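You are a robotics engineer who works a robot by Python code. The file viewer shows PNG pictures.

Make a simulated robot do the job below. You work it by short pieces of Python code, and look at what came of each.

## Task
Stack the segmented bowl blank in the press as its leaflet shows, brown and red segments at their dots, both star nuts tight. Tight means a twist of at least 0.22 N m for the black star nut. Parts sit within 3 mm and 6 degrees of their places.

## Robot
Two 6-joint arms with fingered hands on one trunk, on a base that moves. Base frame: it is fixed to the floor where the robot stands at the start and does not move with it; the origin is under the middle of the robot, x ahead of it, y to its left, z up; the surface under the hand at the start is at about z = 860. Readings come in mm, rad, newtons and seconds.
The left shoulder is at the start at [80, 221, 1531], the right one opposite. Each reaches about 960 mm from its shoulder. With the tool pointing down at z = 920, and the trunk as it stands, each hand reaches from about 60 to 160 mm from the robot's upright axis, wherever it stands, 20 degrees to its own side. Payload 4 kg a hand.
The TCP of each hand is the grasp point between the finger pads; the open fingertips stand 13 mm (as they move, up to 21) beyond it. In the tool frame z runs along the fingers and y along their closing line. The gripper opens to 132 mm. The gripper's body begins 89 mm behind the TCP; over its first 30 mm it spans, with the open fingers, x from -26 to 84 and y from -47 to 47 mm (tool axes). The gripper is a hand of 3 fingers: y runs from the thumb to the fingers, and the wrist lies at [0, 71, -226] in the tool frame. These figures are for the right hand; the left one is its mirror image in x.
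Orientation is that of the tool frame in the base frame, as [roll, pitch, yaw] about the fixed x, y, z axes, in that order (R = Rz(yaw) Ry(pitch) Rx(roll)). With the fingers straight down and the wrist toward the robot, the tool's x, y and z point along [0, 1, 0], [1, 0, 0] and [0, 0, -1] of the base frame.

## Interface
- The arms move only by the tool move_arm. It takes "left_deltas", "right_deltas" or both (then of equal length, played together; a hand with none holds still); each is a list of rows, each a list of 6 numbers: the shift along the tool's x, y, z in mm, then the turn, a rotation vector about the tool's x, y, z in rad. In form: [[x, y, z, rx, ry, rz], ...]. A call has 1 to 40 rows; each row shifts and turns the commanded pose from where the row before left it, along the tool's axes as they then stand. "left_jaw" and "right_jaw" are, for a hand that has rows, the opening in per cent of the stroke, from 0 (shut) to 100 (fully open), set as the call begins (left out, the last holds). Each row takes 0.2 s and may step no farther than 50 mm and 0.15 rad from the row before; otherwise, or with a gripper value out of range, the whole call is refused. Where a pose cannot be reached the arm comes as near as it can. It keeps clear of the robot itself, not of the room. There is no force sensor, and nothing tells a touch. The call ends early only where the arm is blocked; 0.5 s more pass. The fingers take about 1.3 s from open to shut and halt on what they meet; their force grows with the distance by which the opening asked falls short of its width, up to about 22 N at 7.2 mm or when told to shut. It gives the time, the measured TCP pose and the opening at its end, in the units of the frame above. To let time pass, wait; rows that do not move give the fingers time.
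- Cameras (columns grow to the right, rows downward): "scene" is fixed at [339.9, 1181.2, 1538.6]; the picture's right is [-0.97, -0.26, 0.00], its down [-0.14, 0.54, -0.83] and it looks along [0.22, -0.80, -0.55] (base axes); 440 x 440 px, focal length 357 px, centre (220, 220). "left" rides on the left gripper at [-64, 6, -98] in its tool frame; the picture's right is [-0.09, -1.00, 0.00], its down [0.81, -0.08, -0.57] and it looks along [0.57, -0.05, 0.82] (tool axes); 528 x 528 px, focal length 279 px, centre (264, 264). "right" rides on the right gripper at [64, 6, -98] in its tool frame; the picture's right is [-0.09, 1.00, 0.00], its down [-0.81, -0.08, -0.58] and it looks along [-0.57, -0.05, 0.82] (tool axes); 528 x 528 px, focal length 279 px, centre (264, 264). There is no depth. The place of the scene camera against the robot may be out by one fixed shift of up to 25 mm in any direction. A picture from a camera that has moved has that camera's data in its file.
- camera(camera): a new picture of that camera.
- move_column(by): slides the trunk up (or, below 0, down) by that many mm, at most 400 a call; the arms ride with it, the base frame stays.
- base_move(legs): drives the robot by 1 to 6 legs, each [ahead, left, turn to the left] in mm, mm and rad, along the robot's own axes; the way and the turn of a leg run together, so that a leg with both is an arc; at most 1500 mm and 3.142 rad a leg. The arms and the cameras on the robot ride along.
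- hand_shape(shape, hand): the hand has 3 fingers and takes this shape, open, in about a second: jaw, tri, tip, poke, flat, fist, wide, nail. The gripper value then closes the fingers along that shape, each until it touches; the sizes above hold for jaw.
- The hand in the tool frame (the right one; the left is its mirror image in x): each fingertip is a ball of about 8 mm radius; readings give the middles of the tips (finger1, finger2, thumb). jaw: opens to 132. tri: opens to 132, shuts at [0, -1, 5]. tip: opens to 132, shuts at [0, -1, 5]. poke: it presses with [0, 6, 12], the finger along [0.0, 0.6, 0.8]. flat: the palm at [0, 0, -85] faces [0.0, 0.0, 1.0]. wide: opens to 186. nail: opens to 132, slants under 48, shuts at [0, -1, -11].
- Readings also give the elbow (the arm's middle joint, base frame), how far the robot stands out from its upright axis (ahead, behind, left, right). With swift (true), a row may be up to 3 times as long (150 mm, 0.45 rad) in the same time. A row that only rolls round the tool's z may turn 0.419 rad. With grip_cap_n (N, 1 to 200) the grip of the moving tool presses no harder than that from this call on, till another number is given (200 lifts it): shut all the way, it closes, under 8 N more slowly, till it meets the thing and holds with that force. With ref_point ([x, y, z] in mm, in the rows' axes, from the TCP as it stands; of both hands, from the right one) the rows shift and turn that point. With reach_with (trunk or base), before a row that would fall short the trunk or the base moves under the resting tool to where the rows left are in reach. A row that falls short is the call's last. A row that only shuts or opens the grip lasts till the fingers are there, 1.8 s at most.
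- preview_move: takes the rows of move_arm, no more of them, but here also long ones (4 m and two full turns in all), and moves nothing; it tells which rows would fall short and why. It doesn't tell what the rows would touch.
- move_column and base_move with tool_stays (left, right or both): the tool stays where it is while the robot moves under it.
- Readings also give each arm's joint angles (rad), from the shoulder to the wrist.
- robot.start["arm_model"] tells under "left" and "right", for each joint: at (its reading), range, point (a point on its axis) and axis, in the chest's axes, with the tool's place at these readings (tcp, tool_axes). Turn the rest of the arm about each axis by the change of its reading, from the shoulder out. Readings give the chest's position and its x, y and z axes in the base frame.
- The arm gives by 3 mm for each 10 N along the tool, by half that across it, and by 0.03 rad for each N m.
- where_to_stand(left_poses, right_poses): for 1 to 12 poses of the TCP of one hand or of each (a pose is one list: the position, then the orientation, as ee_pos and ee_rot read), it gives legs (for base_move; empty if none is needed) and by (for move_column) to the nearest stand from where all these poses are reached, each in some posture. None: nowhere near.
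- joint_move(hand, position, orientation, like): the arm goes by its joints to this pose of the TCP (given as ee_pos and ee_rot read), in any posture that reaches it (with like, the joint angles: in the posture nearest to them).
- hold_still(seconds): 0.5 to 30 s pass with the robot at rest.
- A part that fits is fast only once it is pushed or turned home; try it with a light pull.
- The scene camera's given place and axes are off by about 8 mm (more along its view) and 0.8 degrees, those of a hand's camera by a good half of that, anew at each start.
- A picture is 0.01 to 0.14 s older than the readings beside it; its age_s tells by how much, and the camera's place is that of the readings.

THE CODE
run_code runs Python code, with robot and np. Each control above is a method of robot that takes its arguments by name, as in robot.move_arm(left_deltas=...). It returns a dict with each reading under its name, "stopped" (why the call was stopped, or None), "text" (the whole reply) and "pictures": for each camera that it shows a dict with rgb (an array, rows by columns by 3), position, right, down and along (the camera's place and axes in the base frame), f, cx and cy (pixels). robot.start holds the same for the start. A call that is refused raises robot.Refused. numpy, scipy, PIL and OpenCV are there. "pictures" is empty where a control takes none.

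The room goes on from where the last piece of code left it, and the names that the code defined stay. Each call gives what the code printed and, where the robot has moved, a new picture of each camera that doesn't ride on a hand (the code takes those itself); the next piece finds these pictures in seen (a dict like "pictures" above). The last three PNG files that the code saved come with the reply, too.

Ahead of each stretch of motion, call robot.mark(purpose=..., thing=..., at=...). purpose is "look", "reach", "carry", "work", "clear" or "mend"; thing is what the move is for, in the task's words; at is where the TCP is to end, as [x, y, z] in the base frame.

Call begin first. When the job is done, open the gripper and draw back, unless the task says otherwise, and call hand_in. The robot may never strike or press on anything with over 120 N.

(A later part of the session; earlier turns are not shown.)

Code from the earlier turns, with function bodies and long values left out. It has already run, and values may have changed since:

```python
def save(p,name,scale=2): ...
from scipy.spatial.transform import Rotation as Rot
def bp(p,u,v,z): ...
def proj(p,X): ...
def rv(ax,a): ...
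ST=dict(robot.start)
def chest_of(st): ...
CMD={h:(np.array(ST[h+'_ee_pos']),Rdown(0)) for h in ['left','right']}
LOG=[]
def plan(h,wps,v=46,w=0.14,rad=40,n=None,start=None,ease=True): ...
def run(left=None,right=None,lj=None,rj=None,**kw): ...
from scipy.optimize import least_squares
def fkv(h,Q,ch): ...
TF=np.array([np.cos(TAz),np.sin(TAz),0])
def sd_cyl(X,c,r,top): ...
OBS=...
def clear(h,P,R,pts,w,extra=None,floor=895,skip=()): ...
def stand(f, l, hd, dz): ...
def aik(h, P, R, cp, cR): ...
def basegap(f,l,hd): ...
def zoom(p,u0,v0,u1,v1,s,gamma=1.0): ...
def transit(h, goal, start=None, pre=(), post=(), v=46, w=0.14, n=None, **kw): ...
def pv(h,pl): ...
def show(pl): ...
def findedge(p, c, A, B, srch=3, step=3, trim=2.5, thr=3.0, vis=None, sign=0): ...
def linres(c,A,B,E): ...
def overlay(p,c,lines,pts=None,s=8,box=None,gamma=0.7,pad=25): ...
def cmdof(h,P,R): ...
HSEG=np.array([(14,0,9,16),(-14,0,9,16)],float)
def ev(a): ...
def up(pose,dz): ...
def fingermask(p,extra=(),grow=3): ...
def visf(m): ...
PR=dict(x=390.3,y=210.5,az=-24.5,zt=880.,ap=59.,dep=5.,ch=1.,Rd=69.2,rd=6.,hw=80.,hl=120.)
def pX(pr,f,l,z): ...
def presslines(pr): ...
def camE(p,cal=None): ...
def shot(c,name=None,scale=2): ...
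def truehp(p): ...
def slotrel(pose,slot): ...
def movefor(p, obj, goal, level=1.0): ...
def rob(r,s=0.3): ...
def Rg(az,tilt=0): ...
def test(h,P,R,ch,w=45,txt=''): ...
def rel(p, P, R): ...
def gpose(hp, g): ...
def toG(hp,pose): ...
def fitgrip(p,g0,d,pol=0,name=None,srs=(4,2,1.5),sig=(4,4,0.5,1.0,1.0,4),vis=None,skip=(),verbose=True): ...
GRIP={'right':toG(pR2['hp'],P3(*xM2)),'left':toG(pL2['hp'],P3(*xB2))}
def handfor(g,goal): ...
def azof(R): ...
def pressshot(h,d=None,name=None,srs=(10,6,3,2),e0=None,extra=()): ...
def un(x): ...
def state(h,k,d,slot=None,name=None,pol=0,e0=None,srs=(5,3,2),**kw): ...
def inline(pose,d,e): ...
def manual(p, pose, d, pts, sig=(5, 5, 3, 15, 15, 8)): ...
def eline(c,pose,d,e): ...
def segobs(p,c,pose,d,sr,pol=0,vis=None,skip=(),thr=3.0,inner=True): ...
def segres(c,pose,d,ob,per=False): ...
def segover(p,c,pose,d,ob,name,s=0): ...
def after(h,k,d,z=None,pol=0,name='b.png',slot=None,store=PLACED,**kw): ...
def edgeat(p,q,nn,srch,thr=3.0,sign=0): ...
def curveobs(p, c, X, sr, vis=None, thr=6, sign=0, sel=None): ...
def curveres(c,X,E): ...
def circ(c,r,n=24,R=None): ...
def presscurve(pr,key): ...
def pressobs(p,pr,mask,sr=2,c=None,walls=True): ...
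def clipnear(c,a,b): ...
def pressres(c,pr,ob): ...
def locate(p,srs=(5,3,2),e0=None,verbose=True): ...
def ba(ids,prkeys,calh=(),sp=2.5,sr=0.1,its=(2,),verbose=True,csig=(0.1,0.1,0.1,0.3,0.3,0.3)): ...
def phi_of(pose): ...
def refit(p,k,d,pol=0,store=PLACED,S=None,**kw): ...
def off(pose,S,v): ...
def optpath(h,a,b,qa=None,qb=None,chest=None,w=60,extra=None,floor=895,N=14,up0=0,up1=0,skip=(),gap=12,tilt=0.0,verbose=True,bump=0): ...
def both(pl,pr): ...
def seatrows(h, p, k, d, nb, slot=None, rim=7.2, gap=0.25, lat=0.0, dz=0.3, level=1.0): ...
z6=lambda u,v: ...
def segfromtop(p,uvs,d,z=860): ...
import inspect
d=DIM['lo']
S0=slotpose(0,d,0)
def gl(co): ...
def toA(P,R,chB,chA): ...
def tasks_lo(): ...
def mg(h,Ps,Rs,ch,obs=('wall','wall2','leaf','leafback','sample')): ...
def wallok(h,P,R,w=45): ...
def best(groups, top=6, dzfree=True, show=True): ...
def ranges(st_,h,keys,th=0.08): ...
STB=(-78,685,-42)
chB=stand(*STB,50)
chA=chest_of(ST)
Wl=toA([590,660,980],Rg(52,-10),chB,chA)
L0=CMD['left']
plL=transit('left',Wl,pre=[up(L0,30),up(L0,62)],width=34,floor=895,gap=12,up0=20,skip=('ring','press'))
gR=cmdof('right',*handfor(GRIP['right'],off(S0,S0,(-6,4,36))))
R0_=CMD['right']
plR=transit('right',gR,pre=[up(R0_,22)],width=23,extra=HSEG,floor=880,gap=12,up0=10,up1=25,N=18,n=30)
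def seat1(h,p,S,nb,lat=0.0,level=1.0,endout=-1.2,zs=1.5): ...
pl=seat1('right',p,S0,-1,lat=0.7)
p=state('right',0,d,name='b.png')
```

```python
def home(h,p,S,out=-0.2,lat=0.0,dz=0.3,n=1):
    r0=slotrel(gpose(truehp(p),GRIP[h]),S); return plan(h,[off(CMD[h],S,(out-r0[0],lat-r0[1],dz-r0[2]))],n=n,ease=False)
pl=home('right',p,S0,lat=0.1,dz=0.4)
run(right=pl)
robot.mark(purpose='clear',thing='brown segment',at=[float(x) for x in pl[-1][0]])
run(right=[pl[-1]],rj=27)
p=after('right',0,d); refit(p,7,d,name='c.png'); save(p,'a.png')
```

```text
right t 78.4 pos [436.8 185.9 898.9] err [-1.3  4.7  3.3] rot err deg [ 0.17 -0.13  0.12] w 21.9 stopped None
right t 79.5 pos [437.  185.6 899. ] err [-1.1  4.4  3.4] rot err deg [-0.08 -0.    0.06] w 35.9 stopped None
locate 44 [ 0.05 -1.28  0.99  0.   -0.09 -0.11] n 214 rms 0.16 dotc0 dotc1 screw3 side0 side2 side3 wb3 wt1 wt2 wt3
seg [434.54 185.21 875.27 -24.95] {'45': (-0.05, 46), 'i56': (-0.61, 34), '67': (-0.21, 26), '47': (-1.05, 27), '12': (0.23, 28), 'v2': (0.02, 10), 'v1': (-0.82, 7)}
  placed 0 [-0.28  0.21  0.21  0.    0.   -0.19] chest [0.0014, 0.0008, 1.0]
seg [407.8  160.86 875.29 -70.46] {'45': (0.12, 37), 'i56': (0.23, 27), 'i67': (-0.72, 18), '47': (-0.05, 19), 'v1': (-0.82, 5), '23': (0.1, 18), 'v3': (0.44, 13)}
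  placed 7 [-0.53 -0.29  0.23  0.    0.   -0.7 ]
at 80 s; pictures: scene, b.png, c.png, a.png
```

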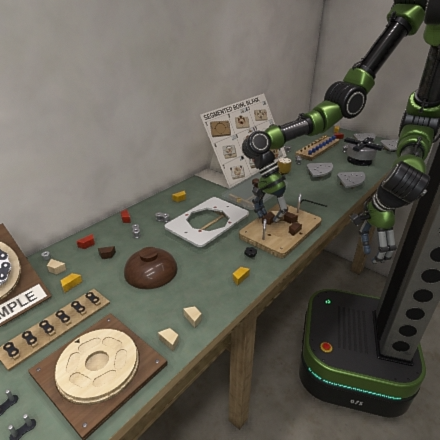

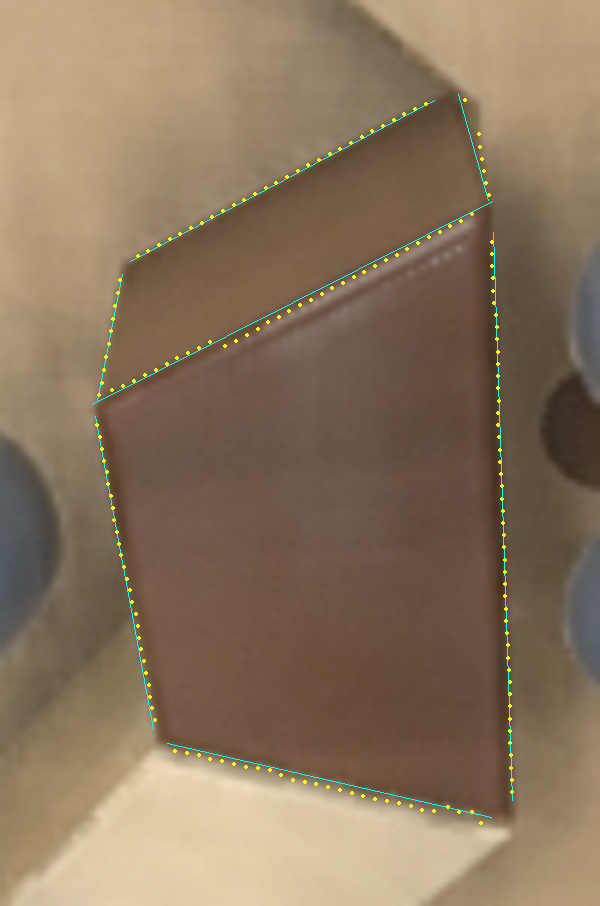

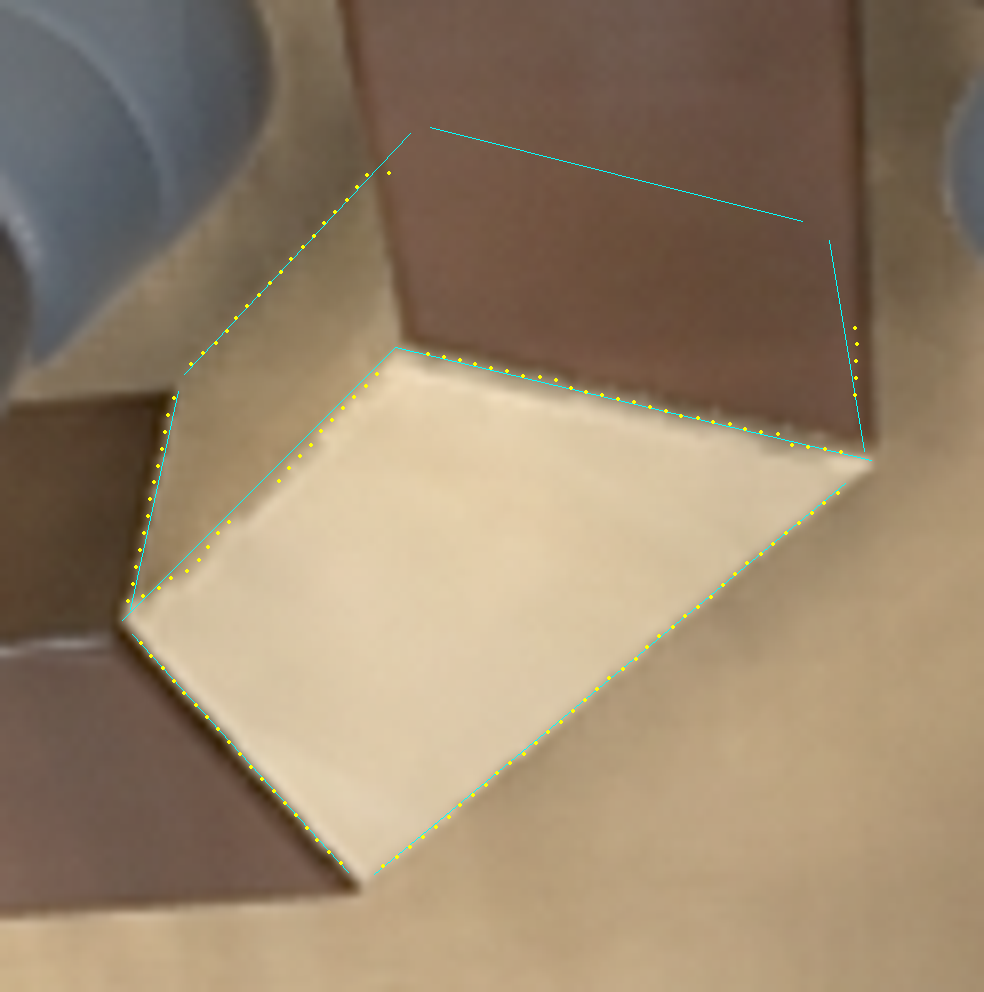

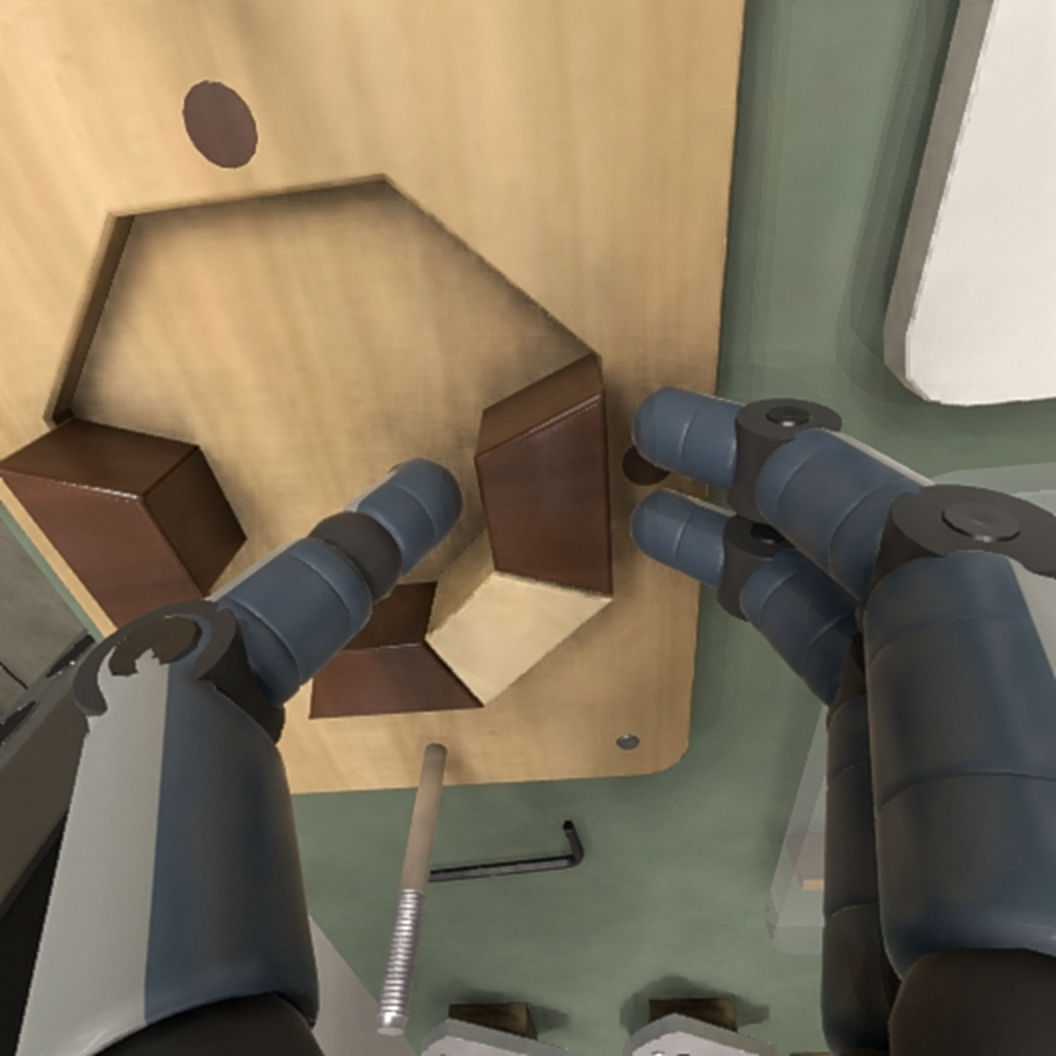

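```python
for i,nm in ((31,'a.png'),(34,'b.png')):
    q=LOG[i]; c_=camE(q); uv=proj(c_,np.array([[522,-600,868.]]))[0][0]; print(i,q['cam'],c_['position'].round(),uv)
    u0,v0=int(uv[0]-40),int(uv[1]-40); u0=max(0,min(448,u0)); v0=max(0,min(448,v0)); print(u0,v0)
    zoom(q,u0,v0,u0+80,v0+80,10,0.8).save(nm)
save(LOG[31],'c.png')
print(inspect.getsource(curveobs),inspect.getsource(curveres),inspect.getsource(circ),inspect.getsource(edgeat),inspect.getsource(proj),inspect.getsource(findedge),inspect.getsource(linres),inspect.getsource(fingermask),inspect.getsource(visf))
```

```text
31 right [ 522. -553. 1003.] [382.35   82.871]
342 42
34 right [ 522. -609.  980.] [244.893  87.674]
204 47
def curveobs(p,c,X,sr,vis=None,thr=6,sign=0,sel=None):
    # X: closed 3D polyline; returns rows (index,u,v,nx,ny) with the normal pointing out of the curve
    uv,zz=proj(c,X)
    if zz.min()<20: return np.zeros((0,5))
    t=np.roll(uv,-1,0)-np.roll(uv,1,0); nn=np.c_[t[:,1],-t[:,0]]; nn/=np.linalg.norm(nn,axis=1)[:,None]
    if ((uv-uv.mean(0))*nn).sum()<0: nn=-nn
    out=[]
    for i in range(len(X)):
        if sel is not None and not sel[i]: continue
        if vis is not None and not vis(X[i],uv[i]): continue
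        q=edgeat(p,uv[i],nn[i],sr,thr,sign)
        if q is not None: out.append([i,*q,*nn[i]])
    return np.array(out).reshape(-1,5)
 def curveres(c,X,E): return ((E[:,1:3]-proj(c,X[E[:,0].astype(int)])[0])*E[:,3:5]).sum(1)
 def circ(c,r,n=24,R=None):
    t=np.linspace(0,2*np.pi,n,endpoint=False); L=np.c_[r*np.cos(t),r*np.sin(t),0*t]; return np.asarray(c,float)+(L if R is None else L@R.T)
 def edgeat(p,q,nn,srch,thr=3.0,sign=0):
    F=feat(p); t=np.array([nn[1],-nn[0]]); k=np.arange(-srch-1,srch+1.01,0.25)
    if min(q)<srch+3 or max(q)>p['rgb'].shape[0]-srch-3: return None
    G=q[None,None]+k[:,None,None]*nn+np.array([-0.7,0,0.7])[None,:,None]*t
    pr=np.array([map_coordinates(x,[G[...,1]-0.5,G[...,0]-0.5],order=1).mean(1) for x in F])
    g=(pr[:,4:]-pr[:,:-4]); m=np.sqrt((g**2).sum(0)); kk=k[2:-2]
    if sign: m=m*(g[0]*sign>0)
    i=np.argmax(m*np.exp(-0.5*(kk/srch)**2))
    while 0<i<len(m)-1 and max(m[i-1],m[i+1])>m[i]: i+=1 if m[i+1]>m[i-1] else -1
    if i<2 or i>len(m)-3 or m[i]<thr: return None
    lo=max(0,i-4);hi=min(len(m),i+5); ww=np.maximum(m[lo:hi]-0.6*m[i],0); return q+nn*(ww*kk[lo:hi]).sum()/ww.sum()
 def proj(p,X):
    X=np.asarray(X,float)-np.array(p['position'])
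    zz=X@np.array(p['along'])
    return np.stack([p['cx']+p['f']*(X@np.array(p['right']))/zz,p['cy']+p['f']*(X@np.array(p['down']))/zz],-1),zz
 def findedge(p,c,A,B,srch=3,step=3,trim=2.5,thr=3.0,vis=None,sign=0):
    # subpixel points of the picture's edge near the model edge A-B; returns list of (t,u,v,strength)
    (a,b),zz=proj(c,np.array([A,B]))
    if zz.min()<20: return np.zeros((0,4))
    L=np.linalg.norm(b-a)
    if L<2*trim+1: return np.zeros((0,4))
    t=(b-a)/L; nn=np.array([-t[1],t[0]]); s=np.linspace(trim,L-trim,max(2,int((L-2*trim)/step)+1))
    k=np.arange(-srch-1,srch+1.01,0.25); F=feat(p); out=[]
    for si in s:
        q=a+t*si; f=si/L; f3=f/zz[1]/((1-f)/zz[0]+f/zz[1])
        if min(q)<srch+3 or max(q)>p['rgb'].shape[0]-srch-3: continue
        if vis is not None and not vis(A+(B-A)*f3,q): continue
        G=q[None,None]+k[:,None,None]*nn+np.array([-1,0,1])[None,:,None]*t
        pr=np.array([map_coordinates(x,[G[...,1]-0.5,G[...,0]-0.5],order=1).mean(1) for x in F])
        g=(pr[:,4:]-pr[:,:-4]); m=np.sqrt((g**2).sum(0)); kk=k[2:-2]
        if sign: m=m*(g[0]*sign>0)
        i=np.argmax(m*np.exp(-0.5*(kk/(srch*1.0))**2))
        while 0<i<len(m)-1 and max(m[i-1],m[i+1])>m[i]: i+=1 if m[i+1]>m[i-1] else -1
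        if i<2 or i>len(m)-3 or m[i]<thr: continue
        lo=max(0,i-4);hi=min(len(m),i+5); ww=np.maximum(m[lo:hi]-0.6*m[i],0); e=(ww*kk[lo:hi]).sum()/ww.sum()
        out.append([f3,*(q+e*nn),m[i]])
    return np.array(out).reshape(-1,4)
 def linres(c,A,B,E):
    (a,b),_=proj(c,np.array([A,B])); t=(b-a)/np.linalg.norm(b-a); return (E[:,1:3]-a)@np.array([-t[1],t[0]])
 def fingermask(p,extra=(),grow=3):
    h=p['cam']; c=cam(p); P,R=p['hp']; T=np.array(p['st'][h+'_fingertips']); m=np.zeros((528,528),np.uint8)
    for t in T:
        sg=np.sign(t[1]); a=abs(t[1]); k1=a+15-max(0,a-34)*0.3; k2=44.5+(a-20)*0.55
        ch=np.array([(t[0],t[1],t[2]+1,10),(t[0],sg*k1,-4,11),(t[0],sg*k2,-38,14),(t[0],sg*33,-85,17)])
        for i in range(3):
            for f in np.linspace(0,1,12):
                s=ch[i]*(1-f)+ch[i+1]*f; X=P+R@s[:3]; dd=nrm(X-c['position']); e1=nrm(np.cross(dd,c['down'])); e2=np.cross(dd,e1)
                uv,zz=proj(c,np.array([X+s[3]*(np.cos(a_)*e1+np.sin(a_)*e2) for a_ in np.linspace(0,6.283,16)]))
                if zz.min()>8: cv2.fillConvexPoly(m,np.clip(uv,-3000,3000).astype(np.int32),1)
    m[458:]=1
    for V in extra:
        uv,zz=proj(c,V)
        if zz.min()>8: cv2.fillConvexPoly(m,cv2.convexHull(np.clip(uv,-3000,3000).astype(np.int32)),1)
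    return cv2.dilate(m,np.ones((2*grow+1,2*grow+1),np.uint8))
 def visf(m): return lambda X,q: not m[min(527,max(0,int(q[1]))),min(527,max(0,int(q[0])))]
at 80 s; pictures: a.png, b.png, c.png
```

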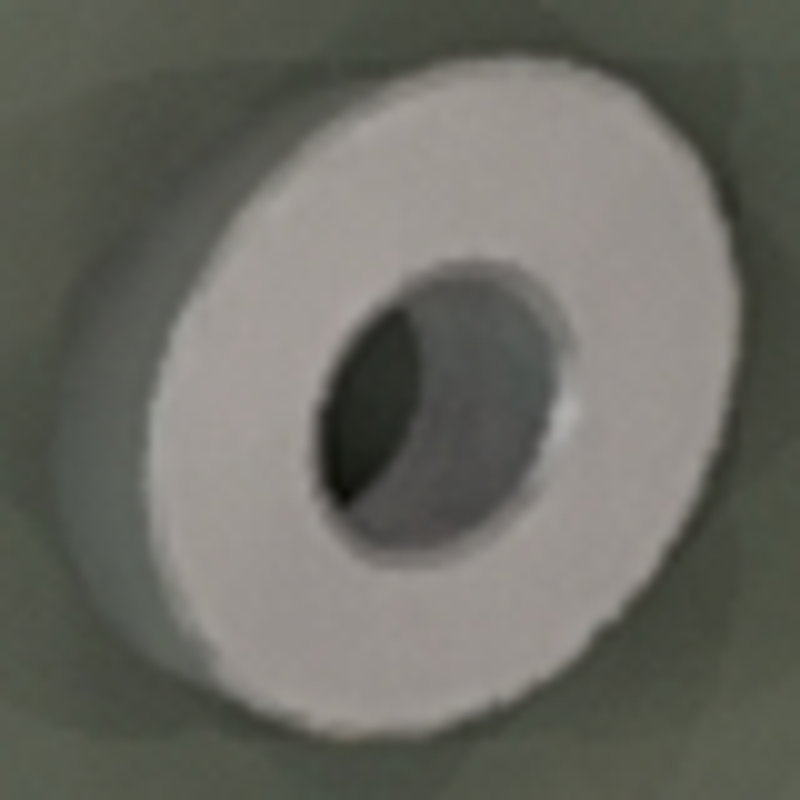

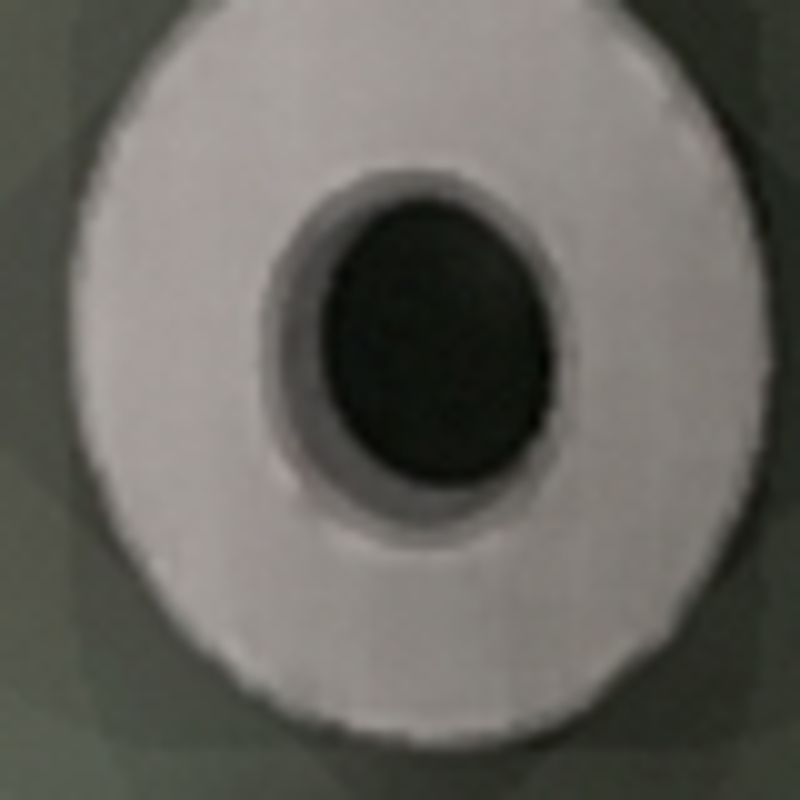

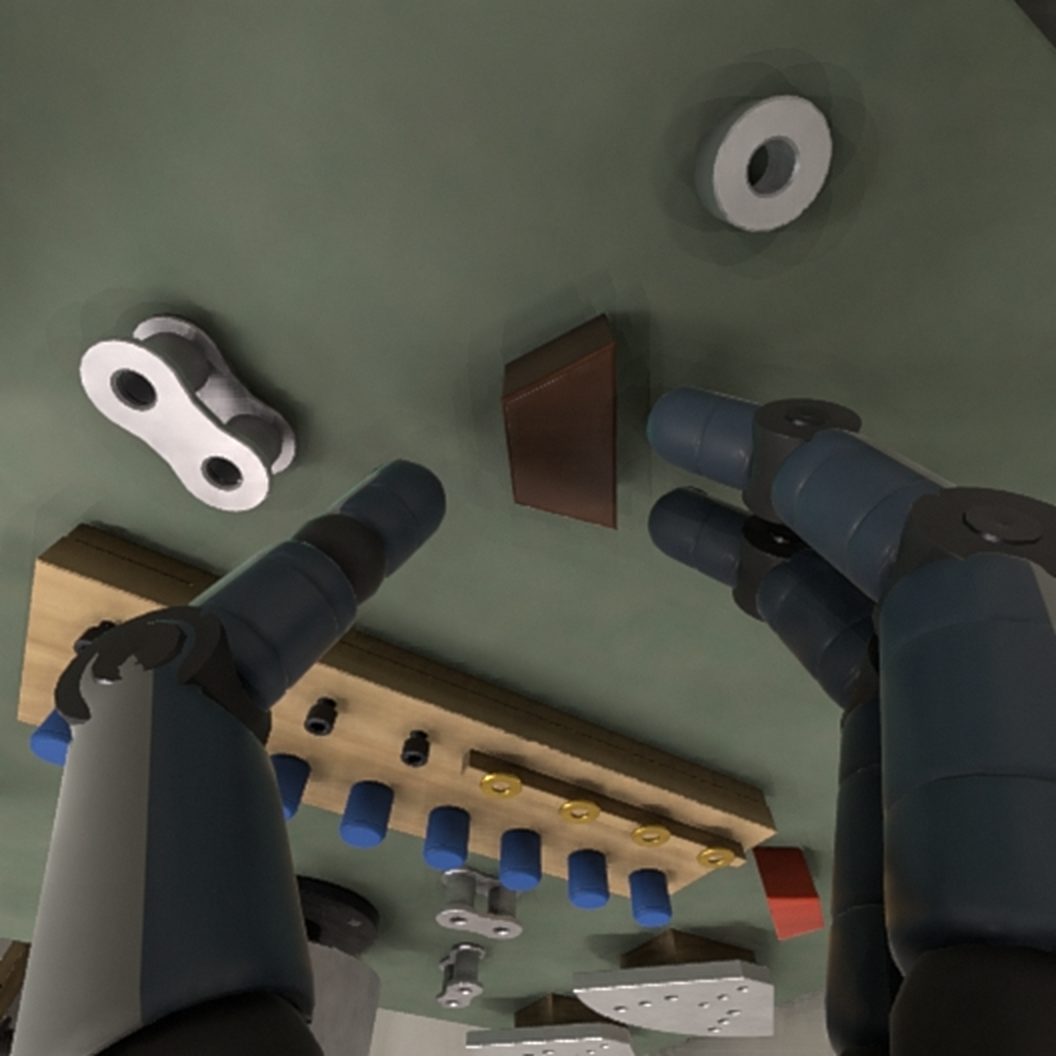

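```python
def ringobs(p,c,ctr,r,sr,sign=-1,vis=None,R=None,n=48,sel=None,thr=5):
    return curveobs(p,c,circ(ctr,r,n,R),sr,vis,thr,sign,sel)
x=np.array([522,-600,874,11.,4.8,0,0])
ids=[i for i in range(30,37) if LOG[i]['cam']=='right']; print(ids,[camE(LOG[i])['position'].round() for i in ids])
ids=[31,34]
for sr in (8,4,2):
    ob=[(i,ringobs(LOG[i],camE(LOG[i]),x[:3],x[3],sr)) for i in ids]
    x[:4]=least_squares(lambda y:np.concatenate([curveres(camE(LOG[i]),circ(y[:3],y[3],48),E) for i,E in ob]),x[:4],loss='soft_l1').x
    print(x.round(2),[len(E) for i,E in ob])
# depth from the bore seen in 31 and 34
for i in ids:
    q=LOG[i]; c_=camE(q)
    ls=[np.vstack([X,X[:1]]) for X in (circ(x[:3],x[3],48),circ(x[:3],5,48),circ(x[:3]-[0,0,.7],4.3,48),circ([x[0],x[1],860.7],4.3,48),circ([x[0],x[1],860.5],x[3],48))]
    overlay(q,c_,ls,s=8,pad=10).save('a.png' if i==31 else 'b.png')
ch=chest_of(ST)
for a_ in range(-180,180,20):
    test('right',[x[0],x[1],876],Rg(a_),ch,40,str(a_))
```

```text
[30, 31, 34, 36] [array([355., 144., 994.]), array([ 522., -553., 1003.]), array([ 522., -609.,  980.]), array([ 525., -563.,  980.])]
[ 522.37 -601.24  868.65   11.5     4.8     0.      0.  ] [48, 48]
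[ 522.37 -601.24  868.64   11.54    4.8     0.      0.  ] [48, 48]
[ 522.35 -601.24  868.64   11.54    4.8     0.      0.  ] [48, 48]
-180 right margin 0.59 q [ 0.8   0.48 -0.    0.88  0.61 -0.93  2.08] self 283.0 {'wall': -11}
-160 right margin 0.32 q [ 0.82  0.58 -0.    0.72  0.72 -1.11  1.7 ] self 311.0 {'wall': -17}
-140 right margin 0.0 q [ 0.83  0.74 -0.    0.42  0.75 -1.24  1.33] self 355.0 {'wall': -31}
-120 right margin -0.33 q [ 0.83  0.86 -0.    0.21  0.68 -1.37  1.03] self 383.0 {'wall': -27}
-100 right margin -0.63 q [ 0.81  0.88 -0.    0.21  0.54 -1.55  0.8 ] self 387.0 {'wall': -12}
-80 right margin -0.87 q [ 0.78  0.89 -0.    0.21  0.38 -1.69  0.55] self 390.0 {'wall': -9}
-60 right margin -1.02 q [ 0.75  0.9  -0.    0.21  0.2  -1.78  0.27] self 392.0 {'wall': -19}
-40 right margin -1.07 q [ 0.71  0.9   0.    0.21 -0.01 -1.81 -0.01] self 393.0 {'leaf': 25, 'wall': -26}
-20 right margin -1.02 q [ 0.67  0.9   0.    0.21 -0.21 -1.78 -0.3 ] self 393.0 {'leaf': 19, 'wall': -30}
0 right margin -0.86 q [ 0.64  0.89  0.    0.21 -0.4  -1.69 -0.57] self 391.0 {'wall': -32}
20 right margin -0.61 q [ 0.61  0.88  0.    0.21 -0.55 -1.54 -0.81] self 388.0 {'leaf': 10, 'leafback': 20, 'wall': -29}
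40 right margin -0.31 q [ 0.59  0.86  0.    0.21 -0.68 -1.36 -1.04] self 385.0 {'leaf': -2, 'leafback': 8, 'wall': -24}
60 right margin 0.03 q [ 0.59  0.72  0.    0.46 -0.75 -1.24 -1.36] self 352.0 {'leaf': -8, 'leafback': 4, 'wall': -12}
80 right margin 0.34 q [ 0.6   0.57  0.    0.74 -0.72 -1.1  -1.73] self 310.0 {'leaf': -6, 'leafback': 6, 'wall': 2}
100 right margin 0.61 q [ 0.63  0.48  0.    0.89 -0.6  -0.92 -2.11] self 283.0 {'leaf': 7, 'leafback': 16, 'wall': 2}
120 right margin 0.42 q [ 0.67  0.43  0.    0.97 -0.35 -0.77 -2.59] self 267.0 {'wall': -7}
140 right margin -0.12 q [ 0.71  0.41  0.    0.99  0.01 -0.71  3.12] self 261.0 {'wall': -15}
160 right margin 0.45 q [ 0.76  0.43 -0.    0.96  0.37 -0.78  2.55] self 267.0 {'wall': -16}
at 80 s; pictures: a.png, b.png
```

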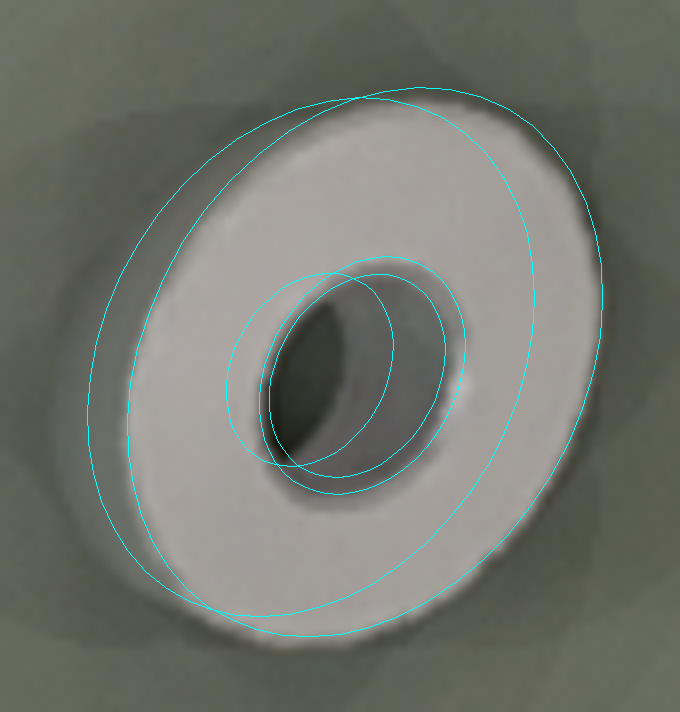

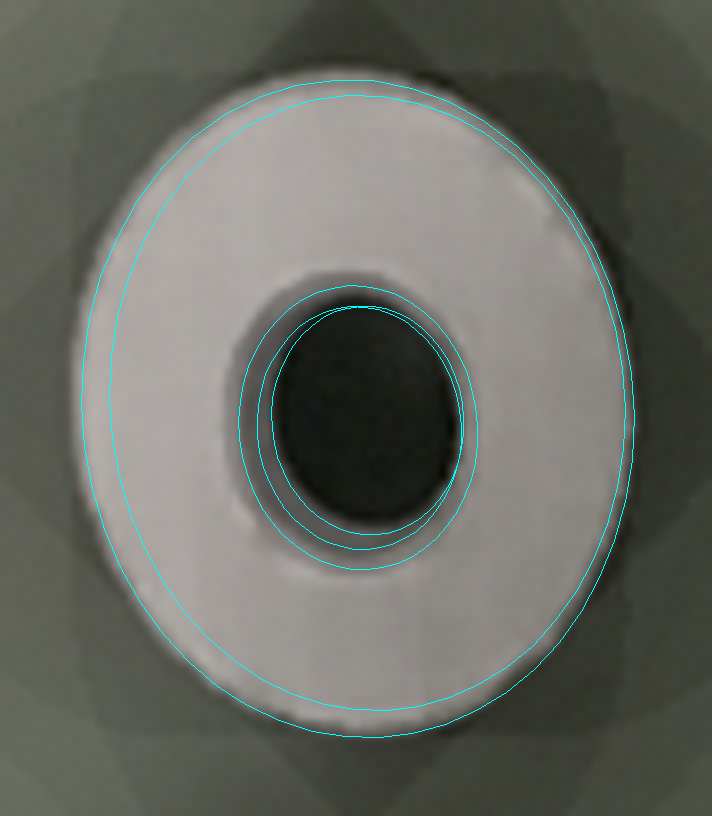

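```python
q=LOG[31]; c_=camE(q); Et=ob[0][1]
B1_=np.array([(405,305),(420,350),(418,400),(395,455),(350,505)])/10+[342,42]; B2_=np.array([(55,430),(100,265),(200,140),(100,600)])/10+[342,42]
B3_=np.array([(545,380),(535,320),(520,460),(470,520),(400,545)])/10+[342,42]
def rs(y):
    f=lambda B,z,r:np.array([np.linalg.norm(bp(c_,*u,z)[:2]-y[:2])-r for u in B])*2.5
    return np.r_[curveres(c_,circ(y[:3],y[3],48),Et),f(B1_,860.8,y[4]),f(B2_,860.6,y[3]+0.3),f(B3_,y[2]-0.8,y[4])]
s_=least_squares(rs,[522,-600,875,11,4.5]); print(s_.x.round(2),s_.fun[48:].round(1))
SP=s_.x
def lean(R,az,deg): return rv(ev(az+90),np.radians(deg))@R   # top of the hand leans toward az
o=[]
for a_ in range(70,181,10):
    for la in range(120,221,20):
        R=lean(Rg(a_),la,7); Q,m=aik('right',np.array([SP[0],SP[1],876]),R,*ch); Pp,Rr,pts=fkv('right',Q,ch); D=clear('right',Pp,Rr,pts,40,floor=0)
        o.append((round(min(v.min() for v in D.values())),a_,la,m[0].round(2),{k:round(v.min()) for k,v in D.items() if v.min()<25}))
o.sort(key=lambda x:-x[0])
for x_ in o[:10]: print(x_)
chB=stand(*STB,50)
for sg in (1,-1):
    X=pX(PR,0,102.5*sg,0)
    for a_ in (-70,-47,-25,-2,20,110,133,155,178,200):
        for h in ('right','left'):
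            print(sg,a_,h,mg(h,[X+[0,0,15],X+[0,0,100]],[Rg(a_)]*2,chB).round(2),end=' | ')
        print()
```

```text
[ 521.89 -598.94  875.1    10.92    4.22] [ 0.3 -0.2 -0.3 -0.3  0.3 -0.2  0.1  0.1 -0.8  0.   0.5 -0.4 -0.1  0.2]
(15, 90, 180, np.float64(0.78), {'leaf': 15, 'leafback': 20, 'wall': 16})
(13, 80, 200, np.float64(0.6), {'leaf': 14, 'leafback': 24, 'wall': 13})
(13, 90, 200, np.float64(0.72), {'leaf': 21, 'wall': 13})
(13, 100, 160, np.float64(0.91), {'leaf': 16, 'leafback': 17, 'wall': 13})
(12, 100, 180, np.float64(0.88), {'leaf': 24, 'wall': 12})
(11, 100, 200, np.float64(0.83), {'wall': 11})
(10, 70, 200, np.float64(0.46), {'leaf': 10, 'leafback': 22, 'wall': 13})
(9, 70, 220, np.float64(0.36), {'leaf': 15, 'wall': 9})
(9, 80, 220, np.float64(0.51), {'leaf': 19, 'wall': 9})
(9, 90, 220, np.float64(0.63), {'leaf': 25, 'wall': 9})
1 -70 right [ 0.12 -0.13] | 1 -70 left [-0.05 -0.3 ] | 
1 -47 right [ 0.04 -0.25] | 1 -47 left [ 0.06 -0.17] | 
1 -25 right [ 0.01 -0.28] | 1 -25 left [0.22 0.01] | 
1 -2 right [ 0.05 -0.23] | 1 -2 left [0.44 0.24] | 
1 20 right [ 0.14 -0.11] | 1 20 left [0.68 0.49] | 
1 110 right [0.95 0.76] | 1 110 left [0.55 0.44] | 
1 133 right [0.44 0.34] | 1 133 left [0.91 0.71] | 
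1 155 right [-0.08 -0.09] | 1 155 left [0.65 0.46] | 
1 178 right [0.57 0.45] | 1 178 left [0.4  0.21] | 
1 200 right [0.93 0.72] | 1 200 left [ 0.2  -0.01] | 
-1 -70 right [-0.03 -0.16] | -1 -70 left [-0.97 -0.19] | 
-1 -47 right [-0.06 -0.18] | -1 -47 left [-0.74  0.06] | 
-1 -25 right [ 0.02 -0.13] | -1 -25 left [-0.43  0.34] | 
-1 -2 right [ 0.22 -0.01] | -1 -2 left [-0.07  0.52] | 
-1 20 right [0.4  0.15] | -1 20 left [0.26 0.73] | 
-1 110 right [0.39 0.29] | -1 110 left [0.59 0.6 ] | 
-1 133 right [ 0.01 -0.02] | -1 133 left [0.33 0.77] | 
-1 155 right [0.62 0.49] | -1 155 left [0.   0.57] | 
-1 178 right [0.94 0.73] | -1 178 left [-0.36  0.37] | 
-1 200 right [0.71 0.5 ] | -1 200 left [-0.68  0.12] |
at 80 s; pictures: none, as the robot has not moved
```

```python
SPC=dict(R=11.15,Rt=10.9,h=15.1,rb=4.25,rc=5.0)
S1=np.array([522.0,-600.0,860]); RS1=lean(Rg(92),180,7)
def spacerTCP(X,R,zc=11.5): return np.array(X)+[0,0,zc]-R@[0,2.1,4.8]
gP=spacerTCP(S1,RS1); hov=cmdof('right',gP+[0,0,32],RS1)
R0_=CMD['right']
pl=transit('right',hov,pre=[up(R0_,30)],width=36,floor=885,gap=12,up0=15,up1=25,N=18)
show(pl); print(pv('right',pl))
```

```text
right clear {'leaf': 13, 'leafback': 16, 'wall': 13, 'knob': 10, 'glue': 11, 'press': 27, 'ring': 12, 'floor': 6} margin 0.08 self 39.0 tilt 33.0 zmax 968.0 len 855.0 791.0
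[438. 181. 918.] az -26 tilt 1
[444. 171. 928.] az -21 tilt 4
[459. 143. 927.] az -15 tilt 9
[475. 108. 927.] az -9 tilt 15
[489.  69. 928.] az -3 tilt 20
[498.  28. 932.] az 4 tilt 25
[502. -17. 938.] az 11 tilt 30
[501. -63. 944.] az 19 tilt 32
[ 496. -108.  949.] az 26 tilt 33
[ 488. -153.  957.] az 32 tilt 33
[ 478. -197.  964.] az 38 tilt 32
[ 466. -241.  966.] az 43 tilt 31
[ 454. -285.  967.] az 47 tilt 30
[ 442. -330.  967.] az 52 tilt 29
[ 432. -374.  967.] az 56 tilt 28
[ 426. -420.  967.] az 60 tilt 26
[ 428. -465.  963.] az 65 tilt 23
[ 443. -508.  955.] az 70 tilt 21
[ 468. -545.  944.] az 76 tilt 17
[ 496. -578.  931.] az 82 tilt 14
[ 517. -601.  915.] az 89 tilt 9
[ 521. -605.  906.] az 92 tilt 7
every row is in reach
True
at 80 s; pictures: scene
```

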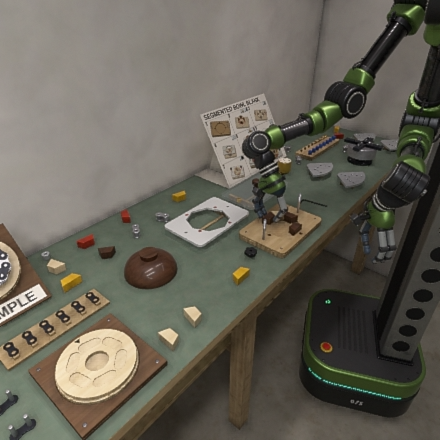

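```python
OBS['knob']=lambda X:sd_cyl(X,(535,-45),32,942); OBS['glue']=lambda X:sd_cyl(X,(445,-235),42,942)
pl=transit('right',hov,pre=[up(R0_,30)],width=36,floor=885,gap=14,up0=20,up1=25,N=18)
show(pl)
if pv('right',pl):
    robot.mark(purpose='reach',thing='spacer',at=[float(x) for x in gP])
    run(right=pl)
    p=shot('right','a.png')
```

```text
right clear {'leaf': 14, 'leafback': 16, 'wall': 13, 'knob': 12, 'glue': 13, 'ring': 14, 'floor': 6} margin 0.08 self 52.0 tilt 34.0 zmax 983.0 len 846.0 791.0
[438. 181. 918.] az -26 tilt 1
[441. 173. 931.] az -21 tilt 4
[448. 149. 934.] az -15 tilt 10
[457. 116. 936.] az -10 tilt 15
[465.  78. 939.] az -4 tilt 21
[472.  35. 943.] az 2 tilt 26
[477. -10. 951.] az 9 tilt 31
[479. -55. 959.] az 17 tilt 33
[ 477. -100.  967.] az 24 tilt 34
[ 474. -145.  975.] az 31 tilt 34
[ 468. -190.  981.] az 37 tilt 33
[ 460. -235.  983.] az 42 tilt 31
[ 451. -280.  982.] az 46 tilt 29
[ 442. -325.  980.] az 51 tilt 27
[ 434. -370.  979.] az 55 tilt 25
[ 427. -416.  977.] az 60 tilt 23
[ 429. -461.  972.] az 65 tilt 21
[ 445. -503.  962.] az 70 tilt 18
[ 469. -540.  949.] az 75 tilt 15
[ 496. -574.  934.] az 81 tilt 12
[ 517. -600.  916.] az 88 tilt 9
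[ 521. -605.  906.] az 92 tilt 7
every row is in reach
right t 84.5 pos [ 519.2 -602.5  908.5] err [-2.3  2.6  2.7] rot err deg [-0.19  0.06 -0.11] w 35.2 stopped None
at 84 s; pictures: scene, a.png
```

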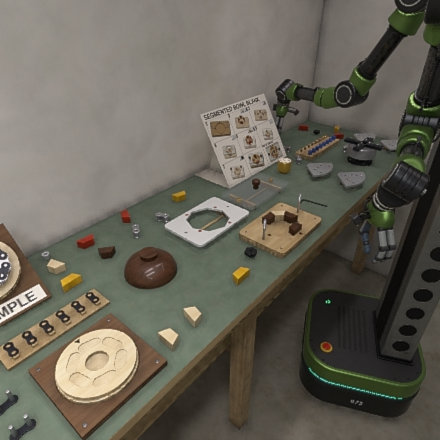

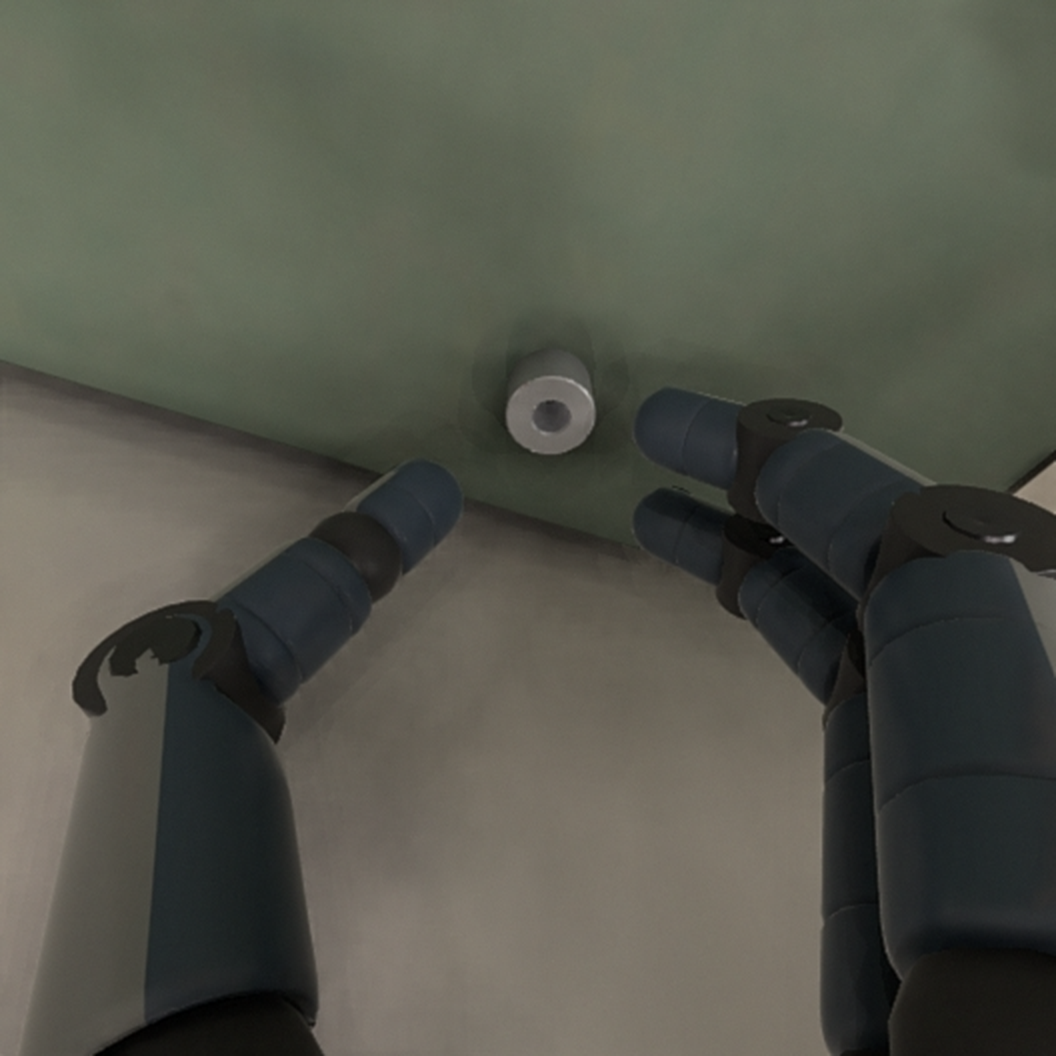

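```python
def cylsil(c,ctr,R,r,h):
    # two side lines of a cylinder with foot ctr, axis R[:,2]
    v=c['position']-ctr; a=R[:,2]; v=v-a*(v@a); D=np.linalg.norm(v); u=v/D; w=np.cross(a,u); cs=r/D; sn=np.sqrt(1-cs*cs)
    return [(ctr+r*(cs*u+sg*sn*w)+a*0.6,ctr+r*(cs*u+sg*sn*w)+a*(h-0.6)) for sg in (1,-1)]
def fitspacer(p,c,foot,R=np.eye(3),name=None,srs=(8,4,2),vis=None,zs=3.0,freeR=0):
    def ps(y): Rr=Rot.from_rotvec(np.radians([y[3],y[4],0])).as_matrix()@R; top=np.array(foot)+R[:,2]*SPC['h']+y[:3]; return top,Rr
    y=np.zeros(5)
    for sr in srs:
        top,Rr=ps(y); E=ringobs(p,c,top,SPC['Rt'],sr,-1,vis,Rr); E2=ringobs(p,c,top,SPC['rc'],min(sr,2),1,vis,Rr,n=24) if sr<=2 else np.zeros((0,5))
        def res(y):
            top,Rr=ps(y); r2=curveres(c,circ(top,SPC['rc'],24,Rr),E2) if len(E2) else np.zeros(0)
            return np.r_[rob(curveres(c,circ(top,SPC['Rt'],48,Rr),E))*0.5,rob(r2-(r2.mean() if len(r2) else 0))*0.3,y[2]/zs,y[3:]/max(freeR,1e-3)]
        y=least_squares(res,y).x
    top,Rr=ps(y); ft=top-Rr[:,2]*SPC['h']; print('spacer',ft.round(2),y.round(2),len(E),len(E2),'rms',np.sqrt((curveres(c,circ(top,SPC['Rt'],48,Rr),E)**2).mean()).round(2))
    if name:
        ls=[np.vstack([X,X[:1]]) for X in (circ(top,SPC['Rt'],48,Rr),circ(top,SPC['rc'],48,Rr),circ(ft+Rr[:,2]*0.5,SPC['R'],48,Rr))]+cylsil(c,ft,Rr,SPC['R'],SPC['h'])
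        overlay(p,c,ls,np.vstack([E[:,1:3],E2[:,1:3]]),s=0,pad=12).save(name)
    return ft,Rr
c_=camE(p); X=bp(c_,551/2,414/2,875.1)
ft,_=fitspacer(p,c_,[X[0],X[1],860],name='b.png')
print('wall f',[ (bp(c_,u/2,v/2,860)@TF).round(1) for u,v in ((10,363),(350,464),(620,541))])
```

```text
spacer [ 515.96 -602.85  861.12] [ 0.18 -0.07  1.12 -0.   -0.  ] 48 24 rms 0.13
wall f [np.float64(770.2), np.float64(769.5), np.float64(767.4)]
at 84 s; pictures: b.png
```

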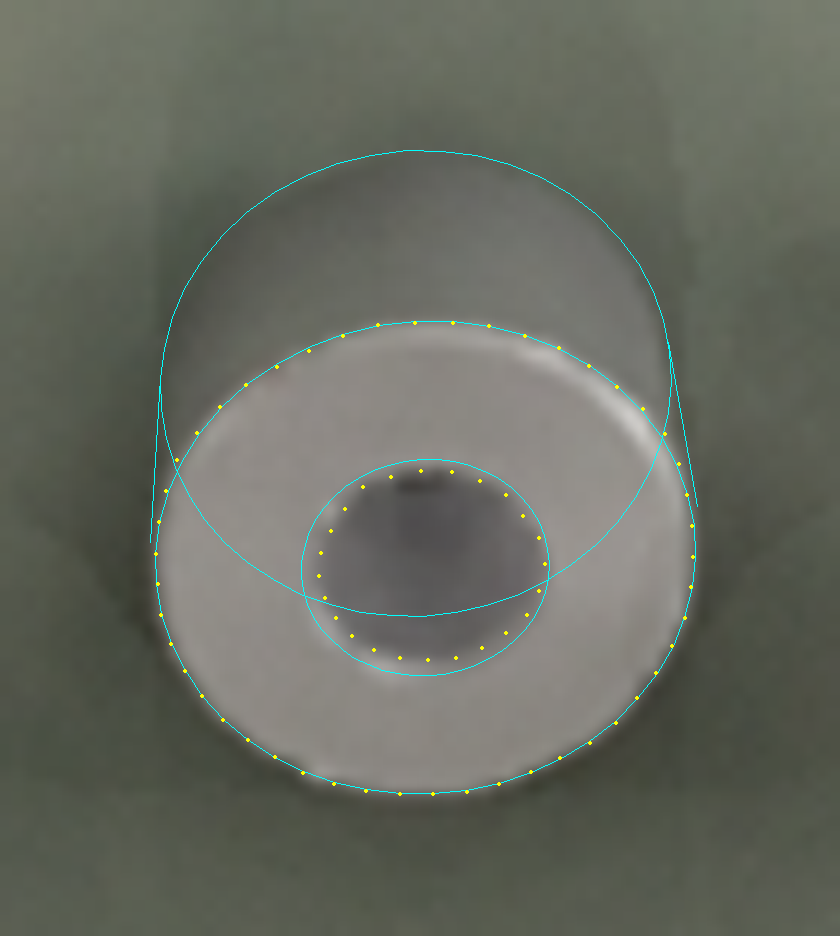

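```python
OBS['wall']=lambda X:773-X@TF
Rh=p['hp'][1]; g=rel(p,spacerTCP([ft[0]-0.2,ft[1],860.5],Rh,11.5),Rh)
print(g[0]-CMD['right'][0])
mid=(np.r_[g[0][:2],CMD['right'][0][2]-10],g[1])
pl=plan('right',[mid],n=1)+plan('right',[g],start=mid,n=2,ease=False)
run(right=pl)
run(right=[g],rj=0,grip_cap_n=7)
p=shot('right','a.png'); c_=camE(p)
hp=p['hp']; f0=hp[0]+hp[1]@[0,2.1,4.8]-[0,0,11.5]
ft2,Rs=fitspacer(p,c_,f0,name='b.png',srs=(6,3,2),vis=visf(fingermask(p,grow=0)))
GRIP['right']=toG(hp,(ft2,Rs)); print(GRIP['right'],ST['right_fingertips'])
```

```text
[ -3.952  -1.75  -30.857]
right t 86.3 pos [ 517.9 -603.5  877.4] err [0.4 3.3 2.5] rot err deg [ 0.04  0.06 -0.09] w 35.2 stopped None
right t 87.7 pos [ 517.9 -603.6  877.3] err [0.4 3.2 2.4] rot err deg [ 0.04  0.06 -0.09] w 12.7 stopped None
spacer [ 516.36 -604.03  861.72] [-1.93 -2.61  0.5  -0.    0.  ] 19 24 rms 0.11
(array([ 3.344, -0.39 , 15.479]), array([[-0.992, -0.034, -0.122],
       [-0.033,  0.999, -0.005],
       [ 0.122, -0.001, -0.992]])) [[11.8, 12.7, 4.3], [-11.9, 14.1, 5.7], [-0.3, -17.1, 4.3]]
at 88 s; pictures: scene, a.png, b.png
```

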